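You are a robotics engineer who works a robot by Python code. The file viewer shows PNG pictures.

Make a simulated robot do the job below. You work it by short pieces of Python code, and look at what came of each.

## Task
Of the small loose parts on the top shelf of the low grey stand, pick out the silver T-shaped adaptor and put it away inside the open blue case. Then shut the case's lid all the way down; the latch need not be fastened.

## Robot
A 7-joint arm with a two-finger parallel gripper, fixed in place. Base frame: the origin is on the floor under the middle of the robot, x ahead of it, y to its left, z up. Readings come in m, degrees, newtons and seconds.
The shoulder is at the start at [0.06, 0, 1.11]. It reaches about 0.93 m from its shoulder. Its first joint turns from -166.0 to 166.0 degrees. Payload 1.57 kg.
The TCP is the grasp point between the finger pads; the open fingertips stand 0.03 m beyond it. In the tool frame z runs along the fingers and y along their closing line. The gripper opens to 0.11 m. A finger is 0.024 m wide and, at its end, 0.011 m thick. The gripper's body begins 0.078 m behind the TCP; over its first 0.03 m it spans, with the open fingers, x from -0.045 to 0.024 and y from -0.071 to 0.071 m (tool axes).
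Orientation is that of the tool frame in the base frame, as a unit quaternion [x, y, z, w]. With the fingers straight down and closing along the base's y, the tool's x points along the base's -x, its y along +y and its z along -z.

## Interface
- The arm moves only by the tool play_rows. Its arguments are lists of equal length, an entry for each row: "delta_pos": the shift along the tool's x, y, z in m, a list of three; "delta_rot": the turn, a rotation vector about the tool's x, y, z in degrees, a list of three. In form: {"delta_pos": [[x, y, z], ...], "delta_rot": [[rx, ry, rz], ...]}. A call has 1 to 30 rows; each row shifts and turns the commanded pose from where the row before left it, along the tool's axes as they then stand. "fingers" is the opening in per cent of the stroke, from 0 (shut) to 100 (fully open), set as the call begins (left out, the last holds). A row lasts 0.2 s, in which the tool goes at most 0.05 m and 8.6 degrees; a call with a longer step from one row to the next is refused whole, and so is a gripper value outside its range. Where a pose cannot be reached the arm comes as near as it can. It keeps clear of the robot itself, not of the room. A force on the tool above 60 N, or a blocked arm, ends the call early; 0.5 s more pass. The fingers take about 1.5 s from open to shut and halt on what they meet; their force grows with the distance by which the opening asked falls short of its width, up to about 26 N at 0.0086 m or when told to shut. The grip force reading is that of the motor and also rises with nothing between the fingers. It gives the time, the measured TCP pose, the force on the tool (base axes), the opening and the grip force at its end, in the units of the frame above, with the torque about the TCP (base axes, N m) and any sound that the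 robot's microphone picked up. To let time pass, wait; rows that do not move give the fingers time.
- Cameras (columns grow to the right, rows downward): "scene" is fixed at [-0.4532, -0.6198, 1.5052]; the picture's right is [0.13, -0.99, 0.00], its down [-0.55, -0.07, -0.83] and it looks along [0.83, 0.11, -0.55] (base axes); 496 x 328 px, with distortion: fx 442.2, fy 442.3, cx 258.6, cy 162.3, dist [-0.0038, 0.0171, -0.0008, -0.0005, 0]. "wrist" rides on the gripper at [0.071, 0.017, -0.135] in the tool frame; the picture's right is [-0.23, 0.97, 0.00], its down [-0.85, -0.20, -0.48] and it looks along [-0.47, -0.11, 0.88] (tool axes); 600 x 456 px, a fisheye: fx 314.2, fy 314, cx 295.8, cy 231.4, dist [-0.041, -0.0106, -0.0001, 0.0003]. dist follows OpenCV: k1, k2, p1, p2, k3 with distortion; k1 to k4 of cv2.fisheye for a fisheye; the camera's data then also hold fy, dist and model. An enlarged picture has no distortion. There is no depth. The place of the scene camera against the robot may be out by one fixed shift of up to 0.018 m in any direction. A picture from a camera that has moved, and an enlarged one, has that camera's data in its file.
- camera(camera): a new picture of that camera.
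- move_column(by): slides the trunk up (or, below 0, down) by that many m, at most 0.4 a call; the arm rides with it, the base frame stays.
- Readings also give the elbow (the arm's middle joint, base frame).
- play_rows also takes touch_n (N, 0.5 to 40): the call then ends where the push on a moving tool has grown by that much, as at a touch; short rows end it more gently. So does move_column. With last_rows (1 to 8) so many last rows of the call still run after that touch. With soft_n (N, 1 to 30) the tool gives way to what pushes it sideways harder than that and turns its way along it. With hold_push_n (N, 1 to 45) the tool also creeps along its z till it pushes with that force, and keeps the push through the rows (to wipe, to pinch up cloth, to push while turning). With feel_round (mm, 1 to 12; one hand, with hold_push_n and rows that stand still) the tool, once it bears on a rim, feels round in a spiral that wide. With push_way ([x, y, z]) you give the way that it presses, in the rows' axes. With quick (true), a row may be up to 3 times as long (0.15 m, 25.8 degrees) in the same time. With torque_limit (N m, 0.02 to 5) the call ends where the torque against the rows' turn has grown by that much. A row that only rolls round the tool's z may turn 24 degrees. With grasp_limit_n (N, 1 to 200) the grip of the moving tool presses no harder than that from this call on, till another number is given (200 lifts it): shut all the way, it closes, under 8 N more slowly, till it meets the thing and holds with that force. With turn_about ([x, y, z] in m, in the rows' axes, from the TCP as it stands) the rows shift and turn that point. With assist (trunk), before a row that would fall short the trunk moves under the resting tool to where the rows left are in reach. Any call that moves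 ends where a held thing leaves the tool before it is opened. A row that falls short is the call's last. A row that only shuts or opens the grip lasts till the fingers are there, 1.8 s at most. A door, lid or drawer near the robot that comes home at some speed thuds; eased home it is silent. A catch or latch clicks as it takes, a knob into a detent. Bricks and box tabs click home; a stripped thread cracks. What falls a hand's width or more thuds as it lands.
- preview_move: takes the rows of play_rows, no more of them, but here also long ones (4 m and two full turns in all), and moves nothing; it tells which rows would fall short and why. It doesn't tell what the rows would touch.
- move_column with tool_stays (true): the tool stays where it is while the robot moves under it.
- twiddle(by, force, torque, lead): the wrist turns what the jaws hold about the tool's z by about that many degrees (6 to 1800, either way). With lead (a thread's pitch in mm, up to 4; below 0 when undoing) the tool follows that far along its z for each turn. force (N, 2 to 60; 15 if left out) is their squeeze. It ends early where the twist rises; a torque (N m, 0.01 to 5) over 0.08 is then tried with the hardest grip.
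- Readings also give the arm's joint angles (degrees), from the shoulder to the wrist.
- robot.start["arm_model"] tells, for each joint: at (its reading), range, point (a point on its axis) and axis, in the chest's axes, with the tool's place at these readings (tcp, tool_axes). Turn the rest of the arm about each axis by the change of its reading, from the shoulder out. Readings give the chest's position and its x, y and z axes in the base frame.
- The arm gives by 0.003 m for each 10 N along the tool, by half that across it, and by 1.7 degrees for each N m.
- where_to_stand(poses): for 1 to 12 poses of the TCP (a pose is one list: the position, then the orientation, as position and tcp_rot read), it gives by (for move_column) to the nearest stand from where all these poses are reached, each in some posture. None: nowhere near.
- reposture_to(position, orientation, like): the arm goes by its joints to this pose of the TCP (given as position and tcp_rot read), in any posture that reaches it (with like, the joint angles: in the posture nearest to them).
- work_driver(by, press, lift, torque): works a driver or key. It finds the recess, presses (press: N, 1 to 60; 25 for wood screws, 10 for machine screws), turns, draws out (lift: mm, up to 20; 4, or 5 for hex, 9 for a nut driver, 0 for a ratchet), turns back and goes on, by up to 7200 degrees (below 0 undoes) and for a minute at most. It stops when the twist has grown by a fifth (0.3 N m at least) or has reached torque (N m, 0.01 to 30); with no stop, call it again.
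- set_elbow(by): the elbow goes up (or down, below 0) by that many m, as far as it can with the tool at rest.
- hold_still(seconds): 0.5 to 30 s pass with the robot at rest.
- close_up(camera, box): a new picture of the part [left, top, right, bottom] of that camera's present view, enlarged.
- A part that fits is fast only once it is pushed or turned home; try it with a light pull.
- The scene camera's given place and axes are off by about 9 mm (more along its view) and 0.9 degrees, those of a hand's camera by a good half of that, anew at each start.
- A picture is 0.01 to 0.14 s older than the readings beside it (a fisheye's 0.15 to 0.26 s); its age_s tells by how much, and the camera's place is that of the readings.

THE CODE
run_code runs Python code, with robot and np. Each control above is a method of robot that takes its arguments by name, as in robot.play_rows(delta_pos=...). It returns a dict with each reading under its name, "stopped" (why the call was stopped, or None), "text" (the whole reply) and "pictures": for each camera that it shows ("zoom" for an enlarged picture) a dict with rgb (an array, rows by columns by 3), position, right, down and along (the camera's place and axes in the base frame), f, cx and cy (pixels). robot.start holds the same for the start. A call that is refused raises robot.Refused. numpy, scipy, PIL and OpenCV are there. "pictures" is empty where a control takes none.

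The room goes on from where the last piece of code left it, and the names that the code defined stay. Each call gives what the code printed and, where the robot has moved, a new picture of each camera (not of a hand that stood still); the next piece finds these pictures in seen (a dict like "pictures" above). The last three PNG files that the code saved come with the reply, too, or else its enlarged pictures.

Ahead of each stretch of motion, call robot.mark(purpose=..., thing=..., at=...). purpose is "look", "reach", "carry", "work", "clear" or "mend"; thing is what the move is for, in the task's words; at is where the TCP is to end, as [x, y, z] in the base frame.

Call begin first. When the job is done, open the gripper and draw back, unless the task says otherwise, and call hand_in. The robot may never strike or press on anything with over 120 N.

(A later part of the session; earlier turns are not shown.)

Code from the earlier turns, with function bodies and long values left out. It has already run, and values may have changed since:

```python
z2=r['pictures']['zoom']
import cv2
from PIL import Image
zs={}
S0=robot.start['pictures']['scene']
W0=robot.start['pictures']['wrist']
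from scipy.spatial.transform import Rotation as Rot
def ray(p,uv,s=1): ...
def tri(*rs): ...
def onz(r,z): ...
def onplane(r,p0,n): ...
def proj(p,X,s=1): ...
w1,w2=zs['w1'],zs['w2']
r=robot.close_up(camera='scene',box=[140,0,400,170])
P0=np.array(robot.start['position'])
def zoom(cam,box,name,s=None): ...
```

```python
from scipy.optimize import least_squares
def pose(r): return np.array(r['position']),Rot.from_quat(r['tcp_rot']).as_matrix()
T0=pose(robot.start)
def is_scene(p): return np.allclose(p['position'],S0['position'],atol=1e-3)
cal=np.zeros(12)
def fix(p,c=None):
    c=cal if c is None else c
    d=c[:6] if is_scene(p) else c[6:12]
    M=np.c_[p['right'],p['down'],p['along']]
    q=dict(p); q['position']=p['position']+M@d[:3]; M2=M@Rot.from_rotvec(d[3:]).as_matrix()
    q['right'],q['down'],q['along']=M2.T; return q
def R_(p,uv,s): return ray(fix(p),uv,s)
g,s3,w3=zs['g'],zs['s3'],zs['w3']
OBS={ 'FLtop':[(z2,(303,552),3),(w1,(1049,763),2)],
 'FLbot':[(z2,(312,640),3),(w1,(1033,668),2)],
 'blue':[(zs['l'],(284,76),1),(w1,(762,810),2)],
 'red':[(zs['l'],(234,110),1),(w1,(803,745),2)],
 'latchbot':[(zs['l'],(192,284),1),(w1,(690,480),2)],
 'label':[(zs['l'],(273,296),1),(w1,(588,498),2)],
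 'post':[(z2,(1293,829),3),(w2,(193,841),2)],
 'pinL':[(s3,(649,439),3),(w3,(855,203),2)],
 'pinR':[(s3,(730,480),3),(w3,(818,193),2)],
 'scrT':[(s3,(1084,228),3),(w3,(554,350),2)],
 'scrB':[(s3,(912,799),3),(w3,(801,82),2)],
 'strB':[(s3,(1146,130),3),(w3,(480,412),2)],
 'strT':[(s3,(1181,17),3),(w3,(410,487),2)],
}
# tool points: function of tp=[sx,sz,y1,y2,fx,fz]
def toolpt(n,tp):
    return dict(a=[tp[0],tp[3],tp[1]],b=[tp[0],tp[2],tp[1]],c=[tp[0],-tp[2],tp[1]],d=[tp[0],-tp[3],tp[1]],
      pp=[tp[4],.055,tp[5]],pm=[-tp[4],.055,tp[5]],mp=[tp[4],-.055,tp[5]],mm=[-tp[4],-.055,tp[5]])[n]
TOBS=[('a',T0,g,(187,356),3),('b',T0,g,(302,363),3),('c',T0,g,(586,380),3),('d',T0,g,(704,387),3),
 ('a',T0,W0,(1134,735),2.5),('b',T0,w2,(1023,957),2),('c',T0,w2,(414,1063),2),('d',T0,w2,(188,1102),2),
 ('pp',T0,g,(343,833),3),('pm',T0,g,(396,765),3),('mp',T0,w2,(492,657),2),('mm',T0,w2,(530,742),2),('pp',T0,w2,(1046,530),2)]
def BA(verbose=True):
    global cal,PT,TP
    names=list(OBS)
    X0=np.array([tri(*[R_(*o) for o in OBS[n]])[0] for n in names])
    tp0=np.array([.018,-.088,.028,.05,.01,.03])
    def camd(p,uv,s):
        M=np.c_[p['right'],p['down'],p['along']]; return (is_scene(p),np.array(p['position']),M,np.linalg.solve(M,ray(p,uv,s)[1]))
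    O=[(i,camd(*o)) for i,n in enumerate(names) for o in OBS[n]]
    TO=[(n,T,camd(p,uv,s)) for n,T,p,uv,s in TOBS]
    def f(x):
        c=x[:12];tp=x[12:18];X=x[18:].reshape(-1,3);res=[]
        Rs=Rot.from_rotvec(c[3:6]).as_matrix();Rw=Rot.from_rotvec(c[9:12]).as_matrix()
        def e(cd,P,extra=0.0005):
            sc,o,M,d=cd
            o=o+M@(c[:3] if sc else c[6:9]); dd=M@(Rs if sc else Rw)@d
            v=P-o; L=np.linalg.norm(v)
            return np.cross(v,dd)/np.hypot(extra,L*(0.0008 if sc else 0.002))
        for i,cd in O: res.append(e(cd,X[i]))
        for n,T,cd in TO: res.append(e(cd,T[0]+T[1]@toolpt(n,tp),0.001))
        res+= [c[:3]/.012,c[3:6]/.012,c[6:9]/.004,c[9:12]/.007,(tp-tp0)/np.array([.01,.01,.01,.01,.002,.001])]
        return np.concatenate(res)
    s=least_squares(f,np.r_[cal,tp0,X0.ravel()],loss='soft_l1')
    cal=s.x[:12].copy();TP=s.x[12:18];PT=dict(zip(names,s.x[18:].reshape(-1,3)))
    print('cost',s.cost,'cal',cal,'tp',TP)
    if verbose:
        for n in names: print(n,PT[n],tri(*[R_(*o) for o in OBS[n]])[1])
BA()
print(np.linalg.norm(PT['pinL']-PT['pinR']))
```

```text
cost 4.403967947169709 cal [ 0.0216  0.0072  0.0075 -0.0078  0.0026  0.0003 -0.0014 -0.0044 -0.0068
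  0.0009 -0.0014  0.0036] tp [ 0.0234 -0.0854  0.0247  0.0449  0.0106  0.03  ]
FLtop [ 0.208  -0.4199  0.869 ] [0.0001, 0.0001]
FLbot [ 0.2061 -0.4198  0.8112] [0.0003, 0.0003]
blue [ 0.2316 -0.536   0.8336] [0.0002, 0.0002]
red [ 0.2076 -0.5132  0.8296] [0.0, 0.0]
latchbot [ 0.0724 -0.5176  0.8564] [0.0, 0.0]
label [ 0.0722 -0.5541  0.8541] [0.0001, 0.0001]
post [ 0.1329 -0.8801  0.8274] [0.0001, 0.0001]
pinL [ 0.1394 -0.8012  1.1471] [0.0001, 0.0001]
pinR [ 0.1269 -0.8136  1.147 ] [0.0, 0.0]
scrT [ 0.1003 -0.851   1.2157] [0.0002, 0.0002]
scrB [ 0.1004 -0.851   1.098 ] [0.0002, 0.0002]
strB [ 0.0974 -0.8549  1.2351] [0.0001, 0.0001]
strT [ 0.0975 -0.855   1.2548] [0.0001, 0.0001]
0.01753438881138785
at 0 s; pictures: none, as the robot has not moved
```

```python
zt=PT['FLbot'][2]
a=onz(R_(z2,(268,70),3),zt);b=onz(R_(z2,(1250,805),3),zt);U=(a-b)/np.linalg.norm(a-b);N=np.array([U[1],-U[0],0]);Z=np.array([0,0,1.])
print(np.degrees(np.arctan2(U[1],U[0])))
def wl(X): return np.array([X@U,X@N,X[2]])
def bs(u,n,z): return U*u+N*n+Z*z
Tp=onz(R_(zs['t'],(240,155),1),zt+.007);print('T',Tp,wl(Tp))
for n,a in dict(fuse=(378,372),ring=(455,440),back1=(268,70),back3=(1250,805),front1=(0,395),front2=(485,965),FLb=(312,640),BRb=(1050,795),bluebox=(290,480)).items(): print(n,wl(onz(R_(z2,a,3),zt)))
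for n,a in dict(FL=(303,552),FR=(692,965),BL=(645,381),BR=(1067,702)).items(): print(n,wl(onz(R_(z2,a,3),PT['FLtop'][2])))
for n in PT: print(n,wl(PT[n]))
BL=onz(R_(z2,(645,381),3),PT['FLtop'][2]);BR=onz(R_(z2,(1067,702),3),PT['FLtop'][2])
print('lidTL',wl(onplane(R_(z2,(543,75),3),BL,U)),'lidTR',wl(onplane(R_(z2,(1030,385),3),BR,U)))
for n,a in dict(e1=(181,189),e2=(298,121),stem=(305,190)).items(): print(n,wl(onz(R_(zs['t'],a,1),zt+.007)))
for n,a in dict(p6=(1323,540),p5=(1059,422),p4=(836,325),p3=(646,241),p2=(482,169),p1=(341,107)).items(): print(n,wl(onplane(R_(zs['rail'],a,3),PT['scrT'],N)))
for a,b in [((1323,540),(1165,735)),((1059,422),(912,605)),((836,325),(698,490)),((646,241),(517,395))]:
    print(wl(onplane(R_(zs['rail'],b,3),onplane(R_(zs['rail'],a,3),PT['scrT'],N),U)))
```

```text
44.931489604113594
T [ 0.5626 -0.4048  0.8182] [0.1124 0.6839 0.8182]
fuse [0.0166 0.5884 0.8112]
ring [-0.0643  0.5886  0.8112]
back1 [0.3904 0.7271 0.8112]
back3 [-0.5015  0.7271  0.8112]
front1 [0.1335 0.4007 0.8112]
front2 [-0.357   0.4033  0.8112]
FLb [-0.1505  0.443   0.8112]
BRb [-0.4419  0.6595  0.8112]
bluebox [-0.0372  0.4966  0.8112]
FL [-0.1494  0.444   0.869 ]
FR [-0.4404  0.4434  0.869 ]
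BL [-0.1456  0.6607  0.869 ]
BR [-0.4397  0.6614  0.869 ]
FLtop [-0.1493  0.4441  0.869 ]
FLbot [-0.1506  0.4428  0.8112]
blue [-0.2146  0.543   0.8336]
red [-0.2155  0.51    0.8296]
latchbot [-0.3143  0.4176  0.8564]
label [-0.3402  0.4432  0.8541]
post [-0.5275  0.7169  0.8274]
pinL [-0.4672  0.6657  1.1471]
pinR [-0.4847  0.6656  1.147 ]
scrT [-0.5301  0.6733  1.2157]
scrB [-0.53    0.6733  1.098 ]
strB [-0.5348  0.674   1.2351]
strT [-0.5348  0.6742  1.2548]
lidTL [-0.1456  0.5949  1.0786] lidTR [-0.4397  0.5962  1.0764]
e1 [0.1088 0.6653 0.8182]
e2 [0.1163 0.7028 0.8182]
stem [0.091  0.6876 0.8182]
p6 [-0.3715  0.6733  1.1906]
p5 [-0.2682  0.6733  1.1912]
p4 [-0.1642  0.6733  1.1909]
p3 [-0.0599  0.6733  1.1911]
p2 [0.0447 0.6733 1.1911]
p1 [0.1482 0.6733 1.1911]
[-0.3715  0.6165  1.1482]
[-0.2682  0.6162  1.1469]
[-0.1642  0.6154  1.1477]
[-0.0599  0.6152  1.1472]
at 0 s; pictures: none, as the robot has not moved
```

```python
from scipy.spatial.transform import Slerp
from scipy.interpolate import PchipInterpolator, CubicSpline
last=robot.start
def ori(yaw,tilt):
    # yaw: world heading of the fingers' lean; tilt from straight down
    return (Rot.from_euler('z',yaw,degrees=True)*Rot.from_euler('y',-tilt,degrees=True)*Rot.from_quat([0,1,0,0])).as_matrix()
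def rows(poses,start=None):
    p,R=start or pose(last); dp=[];dr=[]
    for q,S in poses:
        dp.append((R.T@(q-p)).tolist()); dr.append(np.degrees(Rot.from_matrix(R.T@S).as_rotvec()).tolist()); p,R=q,S
    return dict(delta_pos=dp,delta_rot=dr)
def ease(n):
    t=np.arange(1,n+1)/n; return 0.25*t+0.75*(3*t**2-2*t**3)
def line(q,S,n,start=None,e=True):
    p,R=start or pose(last); sl=Slerp([0,1],Rot.from_matrix([R,S]))
    return [(p+(q-p)*s,sl(min(s,1)).as_matrix()) for s in (ease(n) if e else np.arange(1,n+1)/n)]
def play(poses,**k):
    global last
    last=robot.play_rows(**rows(poses),**k); print(last['text']); print('wall',wl(np.array(last['position']))); return last
Rg=ori(-34,31)
Pg=Tp+Z*0.0-Rg[:,2]*0.03
Ppre=Pg-Rg[:,2]*0.10
Pmid=bs(-0.13,0.42,1.085);Rmid=ori(-34,26)
print(wl(Ppre),wl(P0))
print(robot.preview_move(**rows([(Pmid,Rmid),(Ppre,Rg),(Pg,Rg)]))['text'])
```

```text
[0.0996 0.6182 0.9296] [-0.3568  0.2437  1.2034]
every row is in reach
at 0 s; pictures: scene, wrist
```

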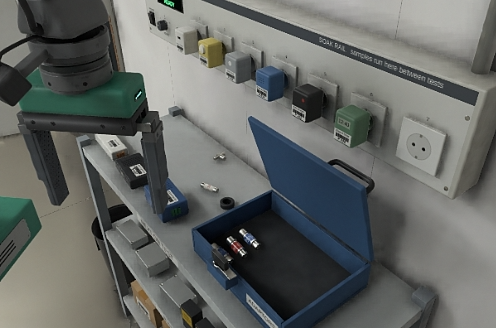

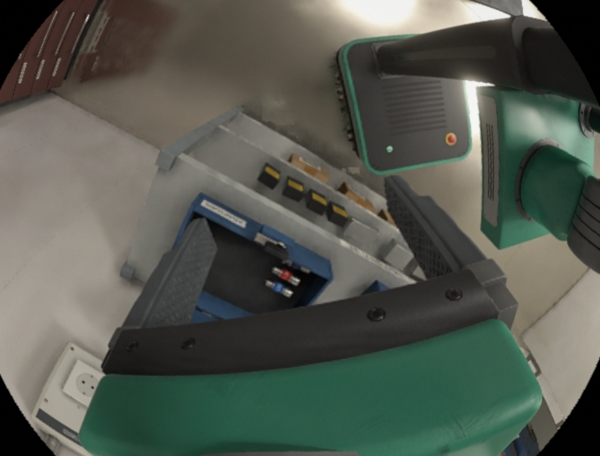

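```python
print(Rmid[:,2])
Pmid=bs(-0.10,0.44,1.07)
ps=line(Pmid,Rmid,13)
pv=robot.preview_move(**rows(ps))['text'];print(pv)
if 'every row' in pv:
    robot.mark(purpose='reach',thing='silver T-shaped adaptor',at=Pg.tolist())
    play(ps,fingers=55)
```

```text
[ 0.3634 -0.2451 -0.8988]
every row is in reach
clock: 3.1
position: [0.2399, -0.3823, 1.0683]
tcp_rot: [0.287, 0.931, -0.067, 0.215]
wrist_force: [0.3, 0.4, -0.4]
moment: [0.03, -0.02, 0.01]
width: 0.0603
grip_force: 0.0
joint angles: [79.5, -10.8, 6.4, 122.1, -24.2, 40.9, -25.9]
elbow: [0.0607, 0.0051, 1.4229]
joints allow a turn about the tool's z of: [190.0, -140.0]
trunk travel left (down, up): [-0.517, 0.073]
chest position: [0.0002, 0.0006, 1.1107]
chest axes: [[1.0, 0.0, 0.0], [0.0, 1.0, 0.0], [0.0, 0.0, 1.0]]
wall [-0.1002  0.4401  1.0683]
at 3 s; pictures: scene, wrist
```

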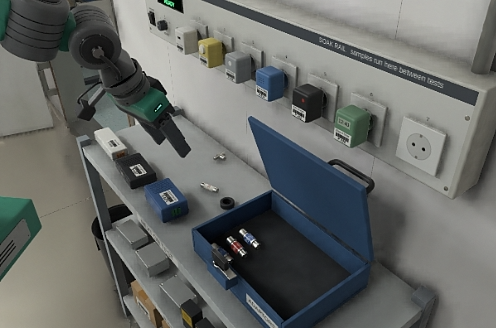

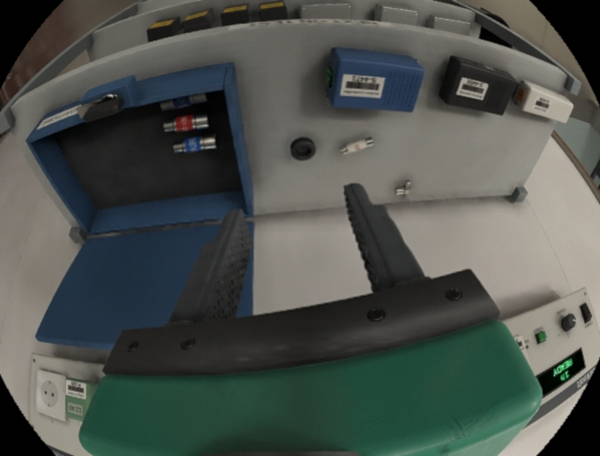

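```python
T1=pose(last);W1=seen['wrist'];S1=seen['scene']
a1=zoom('wrist',[110,50,270,230],'a1')
a2=zoom('wrist',[20,320,130,430],'a2')
a3=zoom('wrist',[280,40,440,210],'a3')
```

```text
at 3 s; pictures: a1.png, a2.png, a3.png
```

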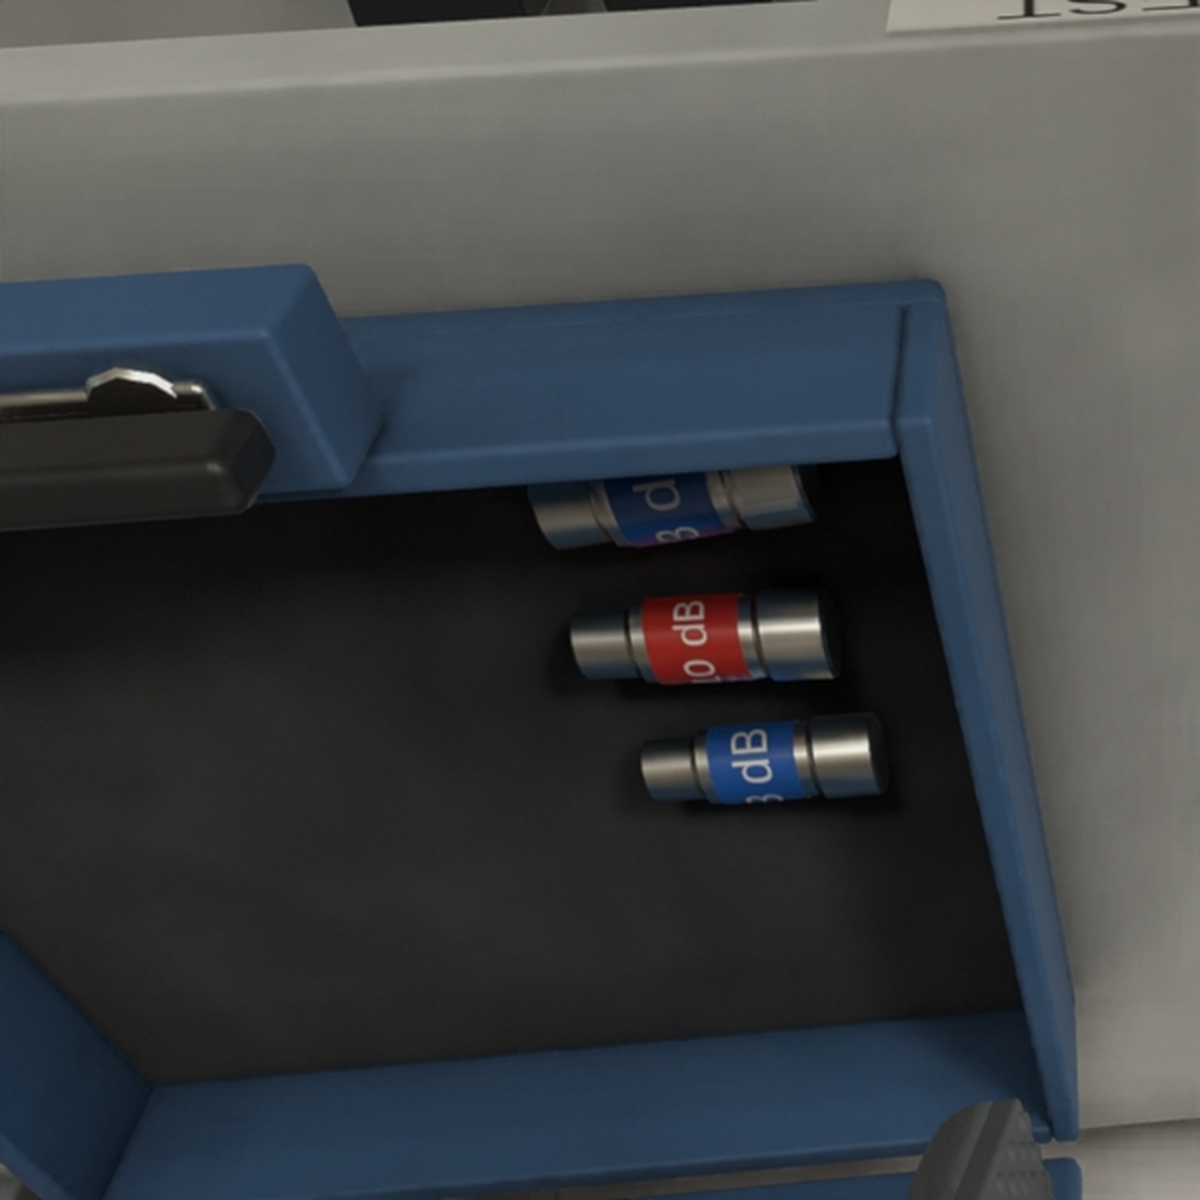

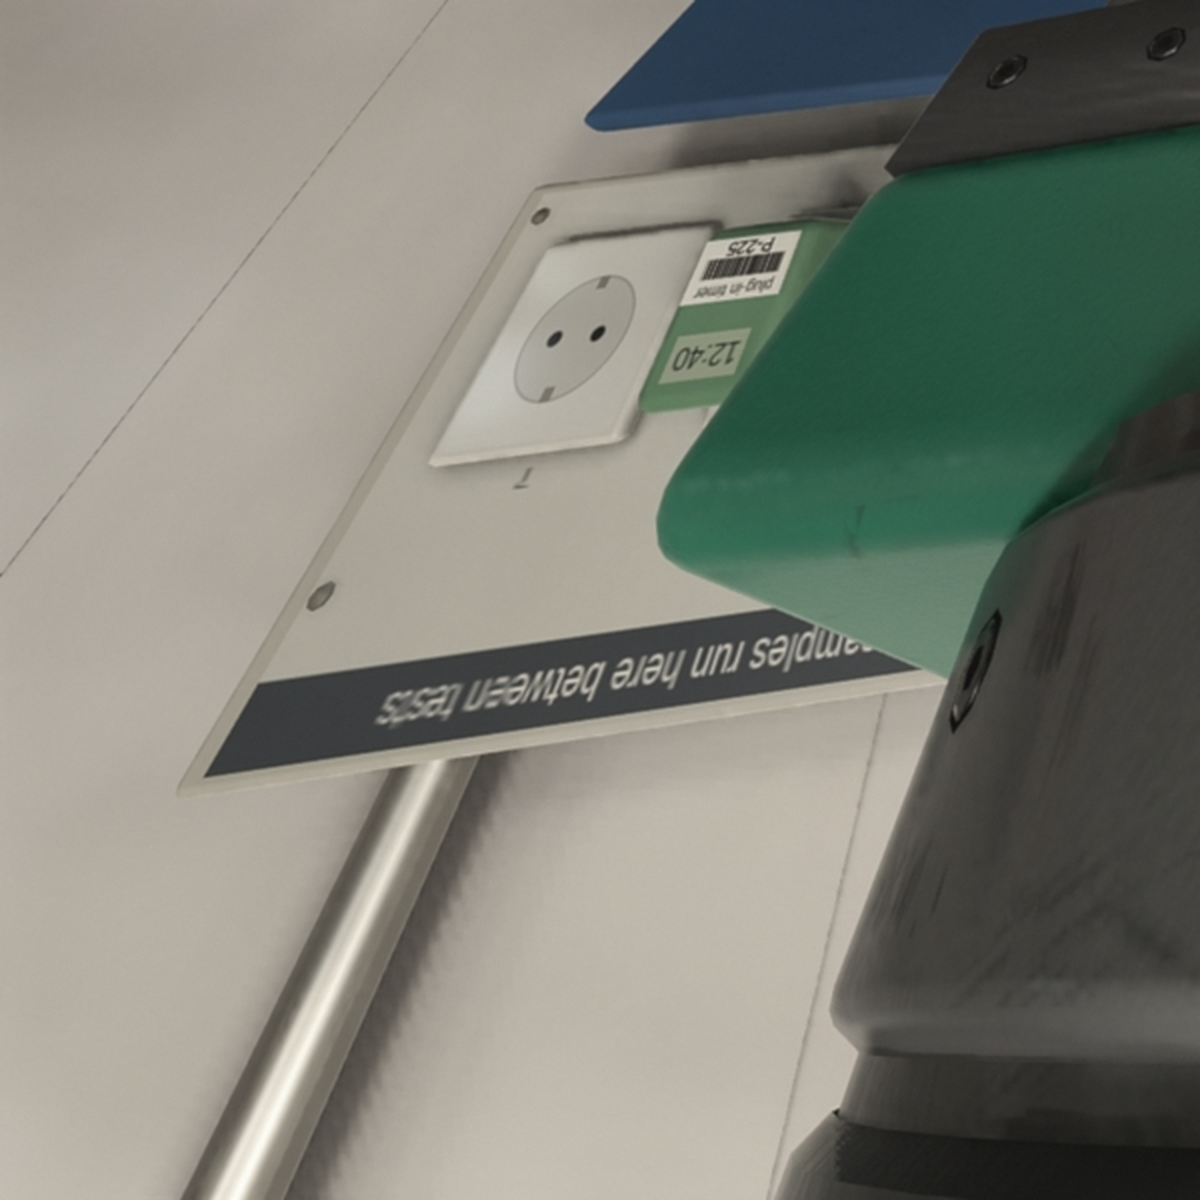

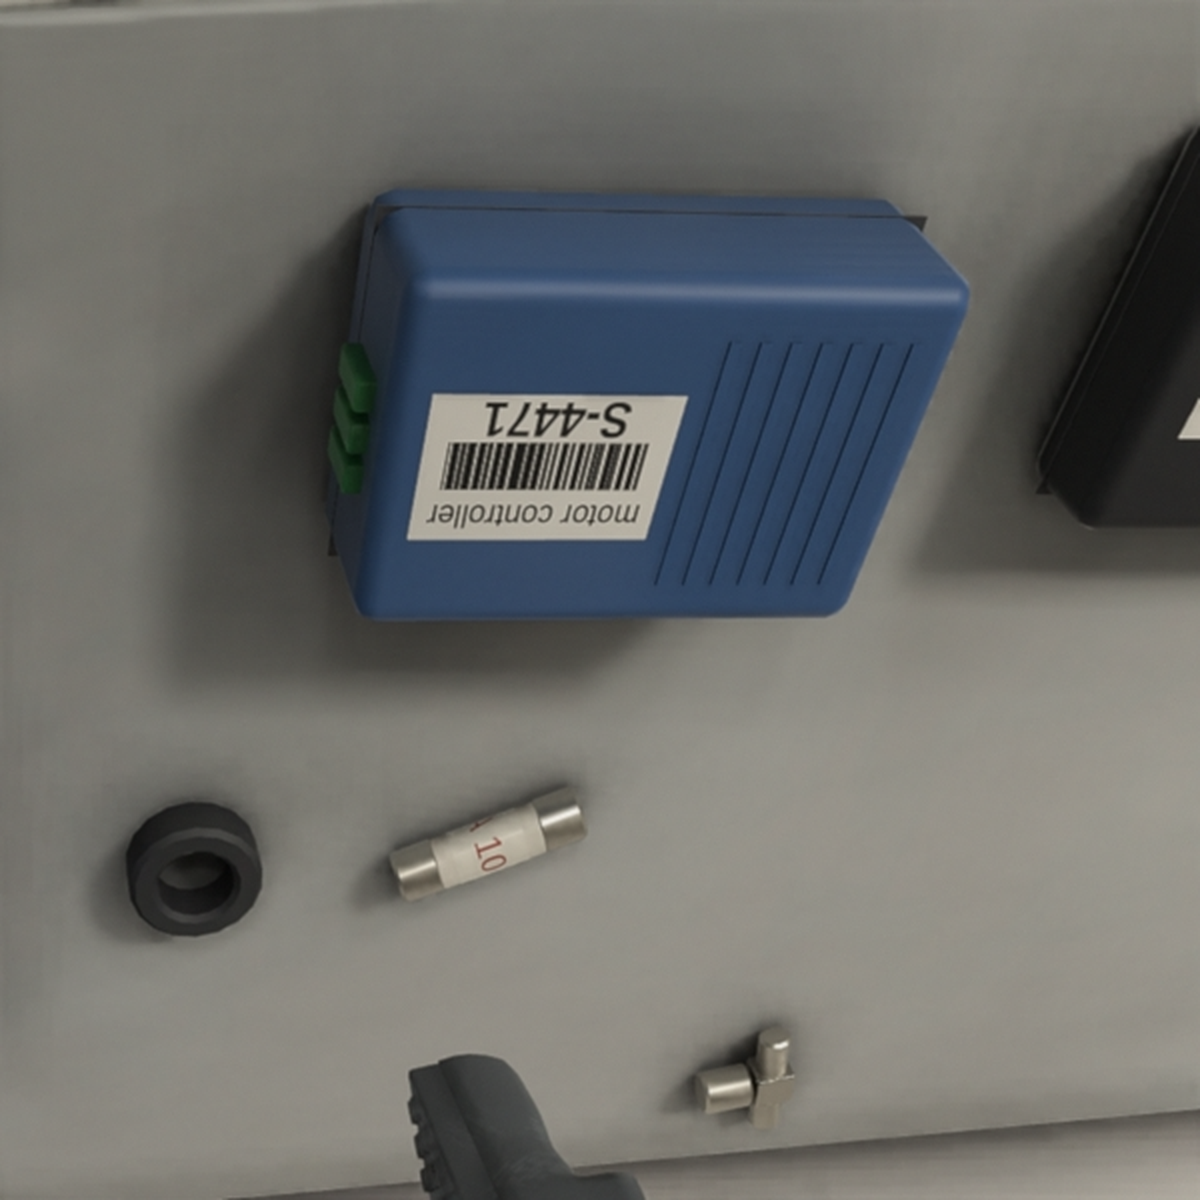

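```python
b1=zoom('scene',[40,0,230,170],'b1')
b2=zoom('scene',[130,140,250,225],'b2')
a4=zoom('wrist',[15,110,260,350],'a4')
```

```text
at 3 s; pictures: b1.png, b2.png, a4.png
```

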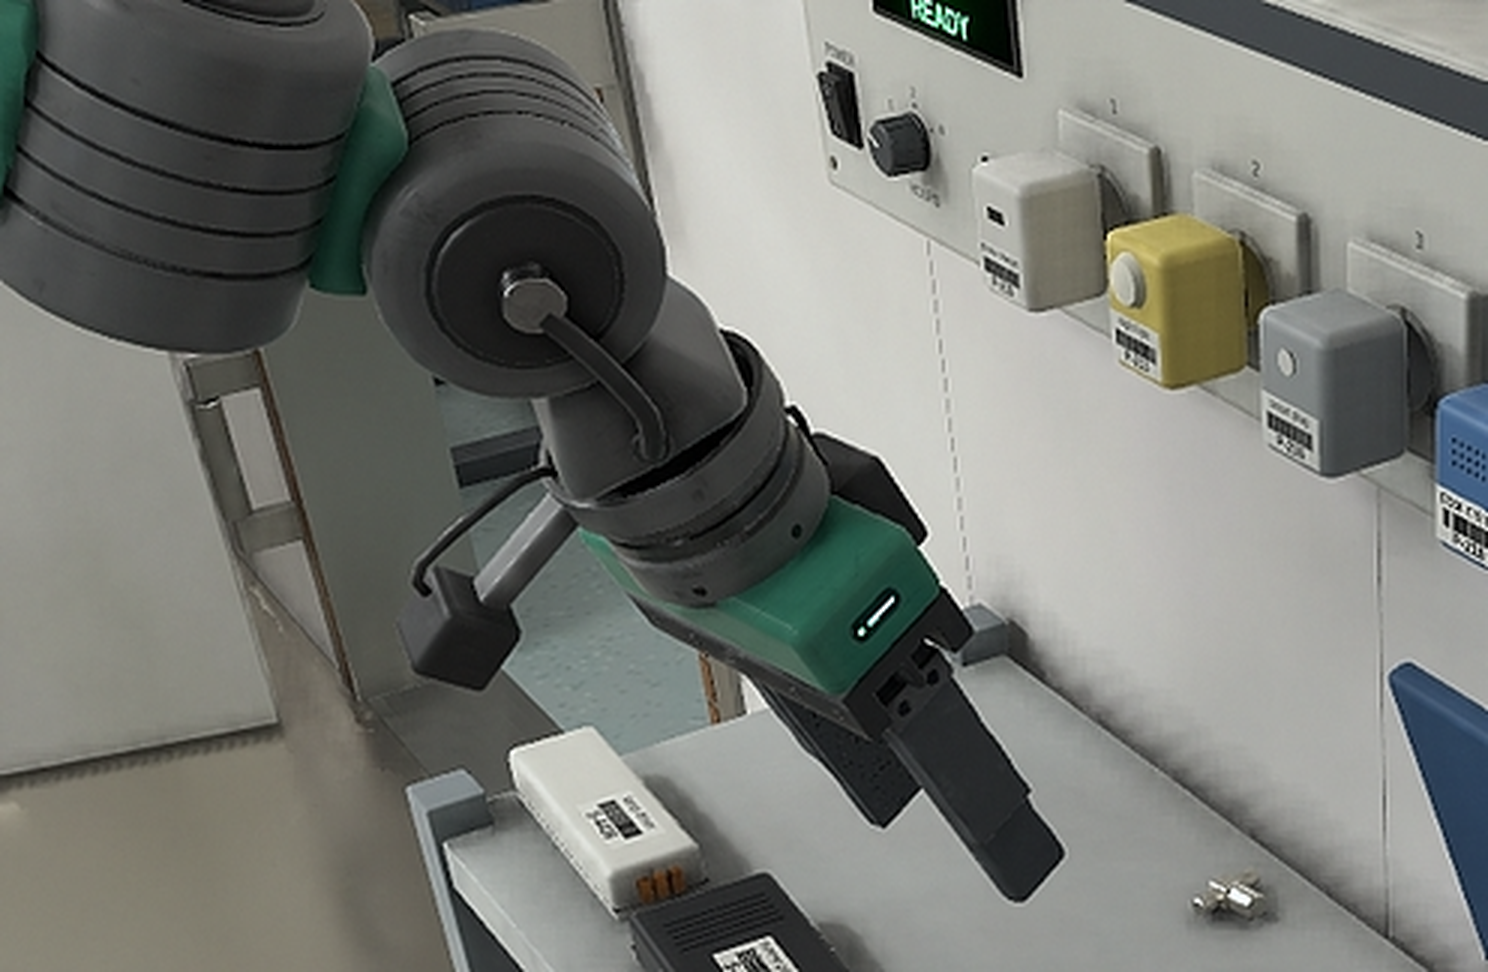

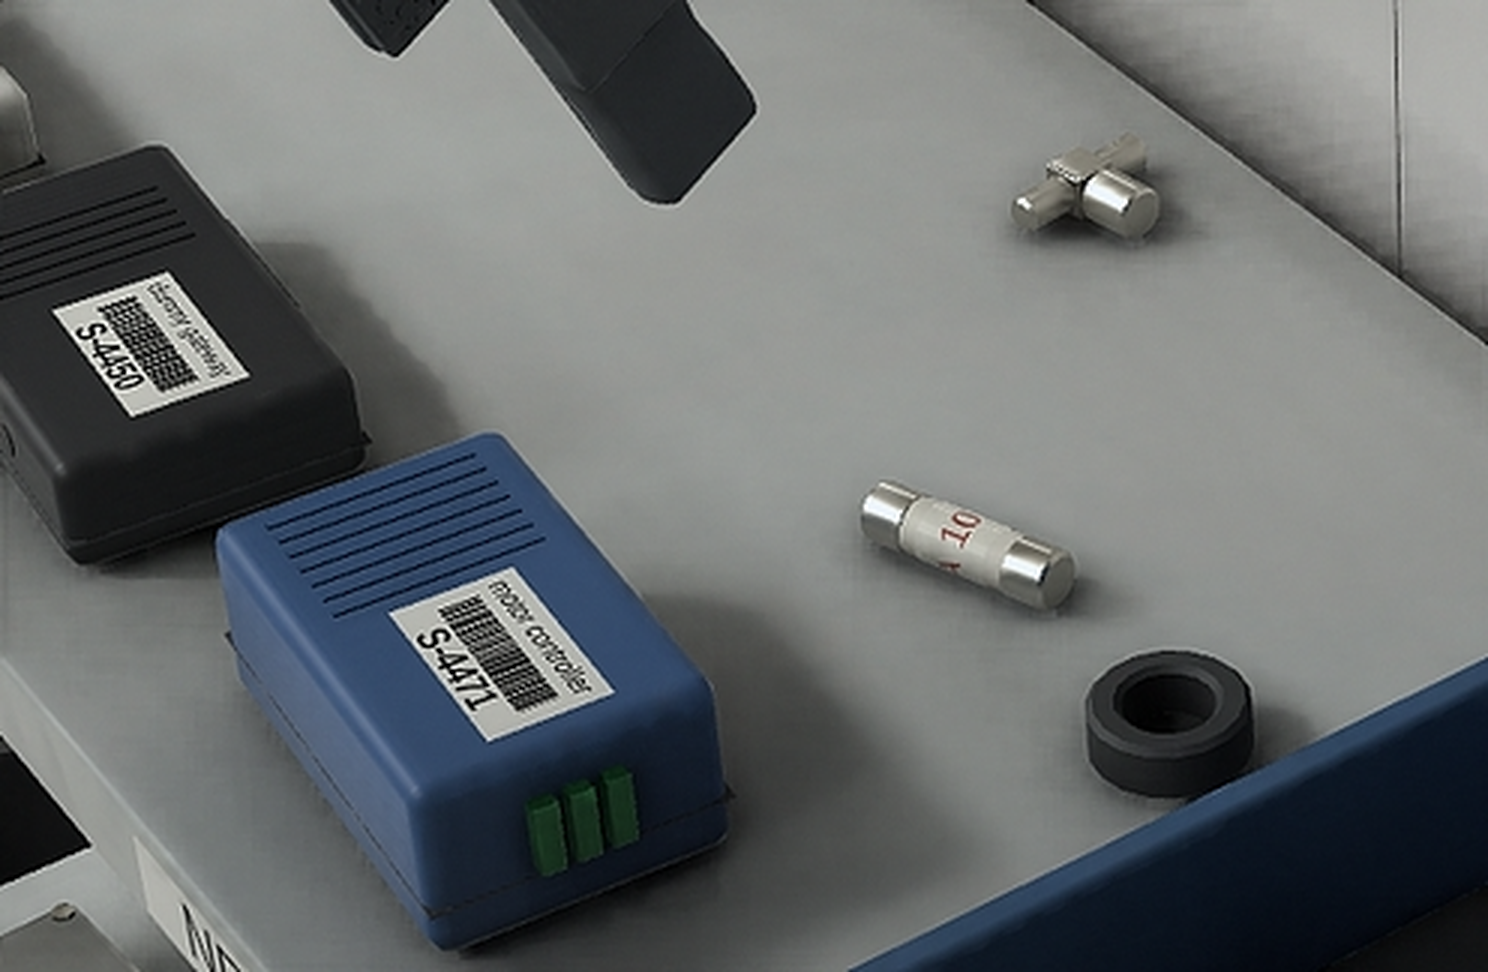

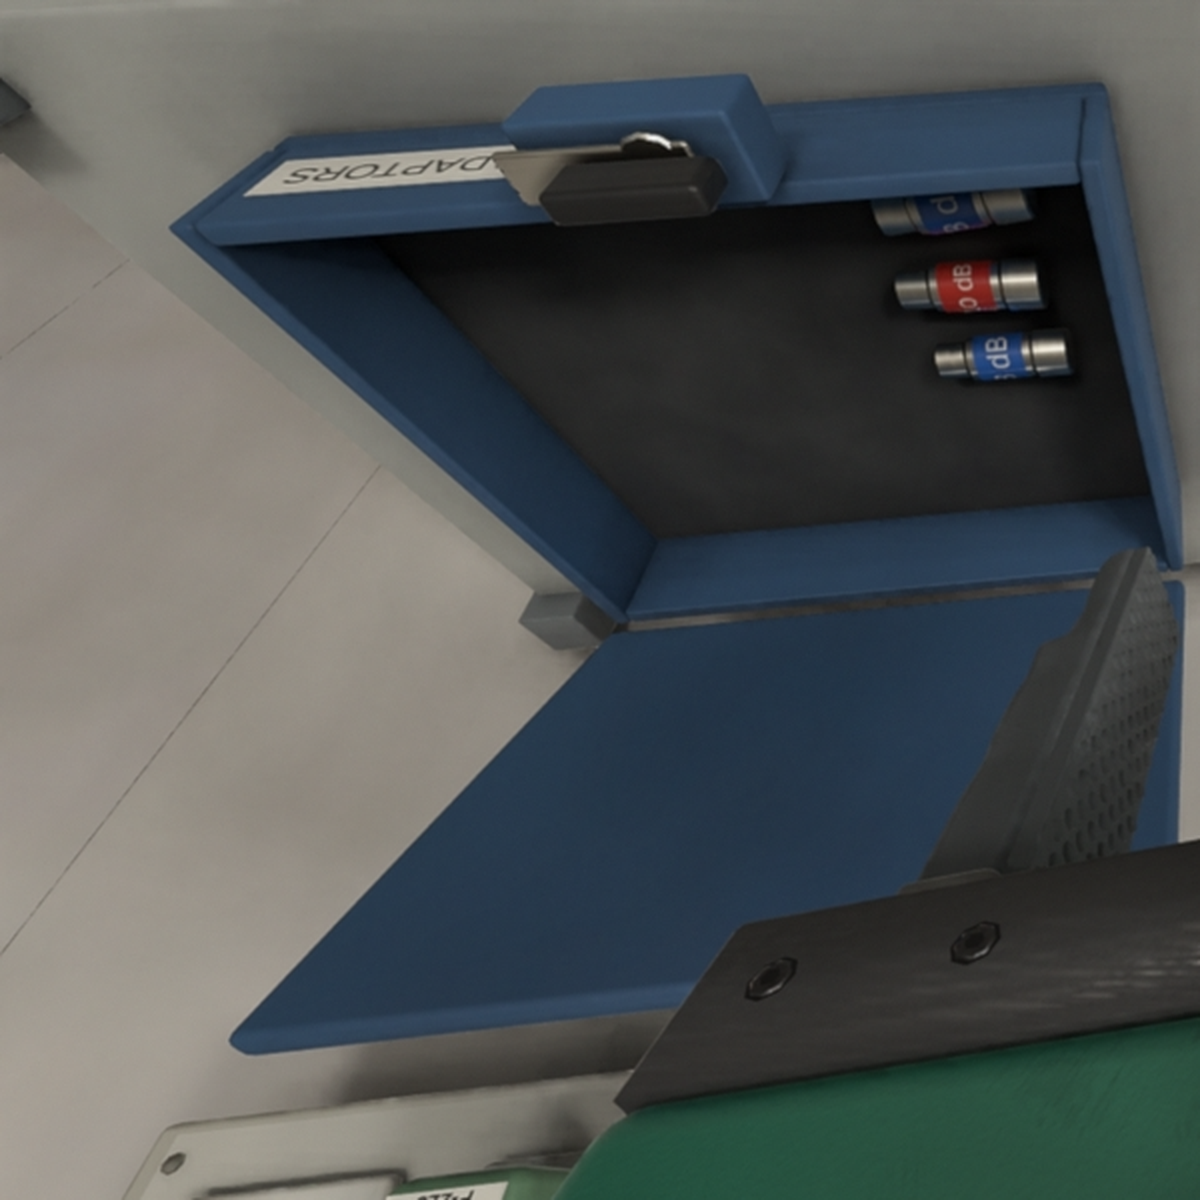

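```python
OBS['FLtop'].append((a1,(930,420),2));OBS['FLbot'].append((a1,(942,281),2))
OBS['blue'].append((a1,(755,763),2));OBS['red'].append((a1,(695,640),2))
for n,uv in dict(pinL=(598,333),pinR=(554,339),scrT=(320,596),scrB=(540,216),strB=(257,683),strT=(203,777)).items(): OBS[n].append((a2,uv,2))
OBS['m1']=[(b2,(388,612),3),(a3,(688,396),2)]
OBS['m2']=[(b2,(510,567),3),(a3,(645,539),2)]
OBS['m3']=[(b2,(615,692),3),(a3,(407,540),2)]
OBS['m4']=[(b2,(488,741),3),(a3,(434,393),2)]
OBS['ring']=[(b2,(1168,699),3),(a3,(196,884),2)]
OBS['Te1']=[(zs['t'],(181,189),1),(a3,(776,1038),2)]
OBS['Ttop']=[(zs['t'],(239,133),1),(a3,(775,1090),2)]
OBS['g1']=[(s3,(144,374),3),(a2,(679,306),2)]
OBS['g2']=[(s3,(134,460),3),(a2,(709,241),2)]
OBS['g3']=[(s3,(11,303),3),(a2,(778,294),2)]
OBS['lidTR']=[(zs['h'],(276,238),1),(a2,(585,121),2)]
BA(False)
for n in PT: print(n,wl(PT[n]),tri(*[R_(*o) for o in OBS[n]])[1])
print(np.linalg.norm(PT['pinL']-PT['pinR']))
def tw(T,pts): return T[0]+np.atleast_2d(pts)@T[1].T
print(proj(fix(b1),tw(T1,[[.0106,-.033,.03],[-.0106,-.033,.03],[.0106,.03,.03],[0,0,-.243],[.071,.017,-.135],[-.071,.017,-.135],[-.071,-.017,-.135],[-.071,0.017,-.11]]),3))
```

```text
cost 7.729542900353933 cal [ 0.0196  0.0056  0.0057 -0.0111  0.0077  0.002  -0.0009 -0.004  -0.0076
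  0.0025 -0.0043  0.007 ] tp [ 0.0234 -0.086   0.0247  0.045   0.0106  0.0299]
FLtop [-0.1489  0.4468  0.8654] [0.0003, 0.0001, 0.0002]
FLbot [-0.1486  0.4465  0.805 ] [0.0004, 0.0007, 0.0006]
blue [-0.2155  0.5454  0.8303] [0.0003, 0.0004, 0.0001]
red [-0.2187  0.5102  0.8298] [0.0007, 0.001, 0.0004]
latchbot [-0.3153  0.4187  0.8539] [0.0, 0.0]
label [-0.3415  0.4443  0.8517] [0.0001, 0.0001]
post [-0.531   0.7183  0.8252] [0.0001, 0.0001]
pinL [-0.4694  0.6671  1.1465] [0.0003, 0.0003, 0.0003]
pinR [-0.487   0.6668  1.1465] [0.0002, 0.0002, 0.0002]
scrT [-0.5325  0.6737  1.2159] [0.0, 0.0002, 0.0002]
scrB [-0.5326  0.6744  1.0973] [0.0003, 0.0002, 0.0003]
strB [-0.5373  0.674   1.2356] [0.0001, 0.0003, 0.0002]
strT [-0.5373  0.6742  1.2553] [0.0001, 0.0003, 0.0002]
m1 [0.0202 0.4575 0.8493] [0.0, 0.0]
m2 [0.0179 0.4846 0.8497] [0.0002, 0.0002]
m3 [-0.0307  0.4816  0.8488] [0.0, 0.0]
m4 [-0.0284  0.454   0.8484] [0.0001, 0.0001]
ring [-0.0697  0.5885  0.8179] [0.0004, 0.0004]
Te1 [0.1109 0.6712 0.812 ] [0.0001, 0.0001]
Ttop [0.1143 0.6898 0.8176] [0.0005, 0.0005]
g1 [-0.3919  0.6158  1.1428] [0.0001, 0.0001]
g2 [-0.3919  0.6165  1.1228] [0.0002, 0.0002]
g3 [-0.3565  0.6161  1.1426] [0.0001, 0.0001]
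lidTR [-0.4436  0.5931  1.077 ] [0.001, 0.001]
0.01764407879512193
[[1006.3051  894.4604]
 [1047.6136  847.3059]
 [ 885.4639  827.6687]
 [ 491.409   205.259 ]
 [ 502.6529  655.6605]
 [ 838.9779  319.4999]
 [ 911.3411  347.452 ]
 [ 877.703   380.1362]]
at 3 s; pictures: none, as the robot has not moved
```

```python
def tl(T,X): return T[1].T@(X-T[0])
for uv in [(880,455),(928,535),(815,432),(972,630),(945,588),(400,630),(485,690)]:
    print(uv,[tl(T1,onplane(R_(b1,uv,3),tw(T1,[0,y,0])[0],T1[1][:,1])) for y in(-.04,0,.03,.06)])
am=robot.start['arm_model']
def fk(q,chest=np.array([0.0002,0.0005,1.1107])):
    R=np.eye(3);t=np.zeros(3);pts=[];ax=[]
    for i in range(7):
        p=np.array(am['point'][i]);a=np.array(am['axis'][i]);a=a/np.linalg.norm(a)
        pts.append(R@p+t+chest);ax.append(R@a)
        Ri=Rot.from_rotvec(a*np.radians(q[i]-am['at'][i])).as_matrix()
        t=R@(p-Ri@p)+t;R=R@Ri
    return R@np.array(am['tcp'])+t+chest,R@np.array(am['tool_axes']).T,np.array(pts),np.array(ax)
p,R,pts,ax=fk(last['joint angles']);print(p,last['position']);print(proj(fix(b1),pts[4:],3))
# joint 6 housing radius
c=onplane(R_(b1,(515,265),3),pts[5]+ax[5]*np.sign(ax[5]@(S0['position']-pts[5]))*.04,ax[5]);e=onplane(R_(b1,(665,265),3),c,ax[5]);print(np.linalg.norm(c-e),c-pts[5])
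zc=0.8115
e1,e2,st=[onz(R_(zs['t'],a,1),zc) for a in[(181,189),(298,121),(305,190)]]
print(e1,e2,st,np.degrees(np.arctan2(*(e2-e1)[1::-1])),np.degrees(np.arctan2(*(st-(e1+e2)/2)[1::-1])))
```

```text
(880, 455) [array([-0.0348, -0.04  , -0.1344]), array([-0.0511, -0.    , -0.1033]), array([-0.0633,  0.03  , -0.0799]), array([-0.0755,  0.06  , -0.0566])]
(928, 535) [array([-0.0335, -0.04  , -0.1023]), array([-0.0497, -0.    , -0.0689]), array([-0.0619,  0.03  , -0.0438]), array([-0.074 ,  0.06  , -0.0187])]
(815, 432) [array([-0.0225, -0.04  , -0.1554]), array([-0.0379, -0.    , -0.1257]), array([-0.0494,  0.03  , -0.1035]), array([-0.061 ,  0.06  , -0.0813])]
(972, 630) [array([-0.0284, -0.04  , -0.0651]), array([-0.0443, -0.    , -0.029 ]), array([-0.0561,  0.03  , -0.0019]), array([-0.068 ,  0.06  ,  0.0252])]
(945, 588) [array([-0.0287, -0.04  , -0.084 ]), array([-0.0446, -0.    , -0.0493]), array([-0.0565,  0.03  , -0.0232]), array([-0.0684,  0.06  ,  0.0029])]
(400, 630) [array([ 0.0968, -0.04  , -0.2012]), array([ 0.0899, -0.    , -0.1748]), array([ 0.0848,  0.03  , -0.155 ]), array([ 0.0796,  0.06  , -0.1352])]
(485, 690) [array([ 0.0916, -0.04  , -0.1718]), array([ 0.0843, -0.    , -0.1434]), array([ 0.0788,  0.03  , -0.122 ]), array([ 0.0734,  0.06  , -0.1006])]
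[ 0.24   -0.3821  1.0684] [0.2399, -0.3823, 1.0683]
[[161.1572 113.8409]
 [494.5577 202.7453]
 [641.4567 401.8043]]
0.0355762708039982 [-0.0348 -0.0201 -0.003 ]
[ 0.5531 -0.3967  0.8115] [ 0.5849 -0.4184  0.8115] [ 0.5562 -0.4253  0.8115] -34.227902706197796 -125.67768237809318
at 3 s; pictures: none, as the robot has not moved
```

```python
Tc=(e1+e2)/2
Rg=ori(-35,26)
Pg=Tc-Rg[:,1]*0.008-Rg@np.array([0.005,0,0.0272])
Ppre=Pg-Rg[:,2]*0.045
print(wl(Pg),wl(Ppre))
ps=line(Ppre,Rg,14)
pv=robot.preview_move(**rows(ps+[(Pg,Rg)]))['text'];print(pv)
if 'every row' in pv:
    robot.mark(purpose='reach',thing='silver T-shaped adaptor',at=Pg.tolist())
    play(ps)
```

```text
[0.1058 0.6845 0.8381] [0.1024 0.665  0.8786]
every row is in reach
clock: 6.4
position: [0.5437, -0.3966, 0.8792]
tcp_rot: [0.289, 0.931, -0.067, 0.214]
wrist_force: [0.1, 0.4, 0.6]
moment: [-0.01, -0.03, 0.0]
width: 0.0603
grip_force: 0.0
joint angles: [40.7, 32.8, 13.4, 86.7, -2.7, 21.3, -4.6]
elbow: [0.2297, -0.1448, 1.3234]
joints allow a turn about the tool's z of: [170.0, -160.0]
trunk travel left (down, up): [-0.517, 0.073]
chest position: [0.0003, 0.0004, 1.1108]
chest axes: [[1.0, 0.0, 0.0], [0.0, 1.0, 0.0001], [0.0, -0.0001, 1.0]]
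wall [0.1048 0.6648 0.8792]
at 6 s; pictures: scene, wrist
```

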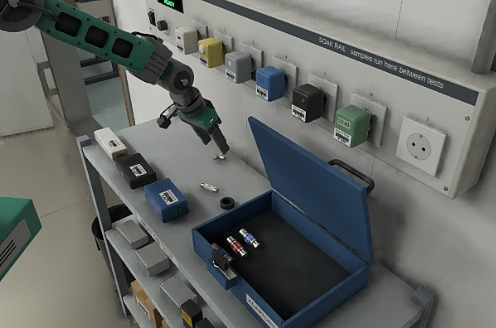

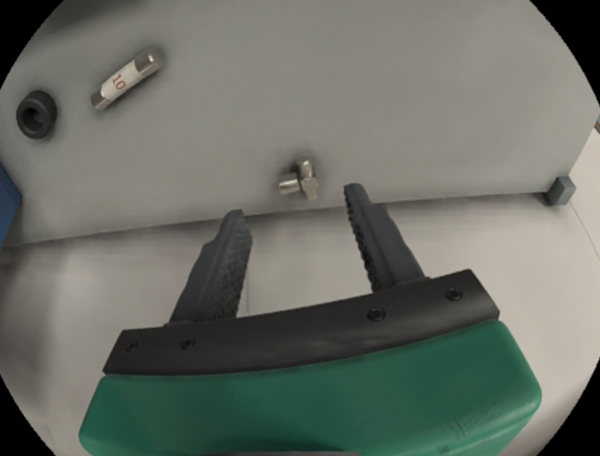

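```python
T2=pose(last);W2=seen['wrist']
c1=zoom('wrist',[215,110,385,270],'c1')
c2=zoom('scene',[190,125,250,175],'c2')
c3=zoom('wrist',[10,30,175,150],'c3')
print(proj(fix(c1),[PT['Te1'],PT['Ttop'],e2,st],2))
print(proj(fix(c2),tw(T2,[[.0106,-.030,.03],[-.0106,-.030,.03],[.0106,.03,.03],[-.0106,.03,.03]]),3))
```

```text
[[572.092  452.7278]
 [614.4032 617.6815]
 [647.0294 693.4253]
 [420.0821 622.467 ]]
[[777.6264 546.7071]
 [872.4079 434.7638]
 [479.5633 393.9798]
 [573.4311 285.8413]]
at 6 s; pictures: c1.png, c2.png, c3.png
```

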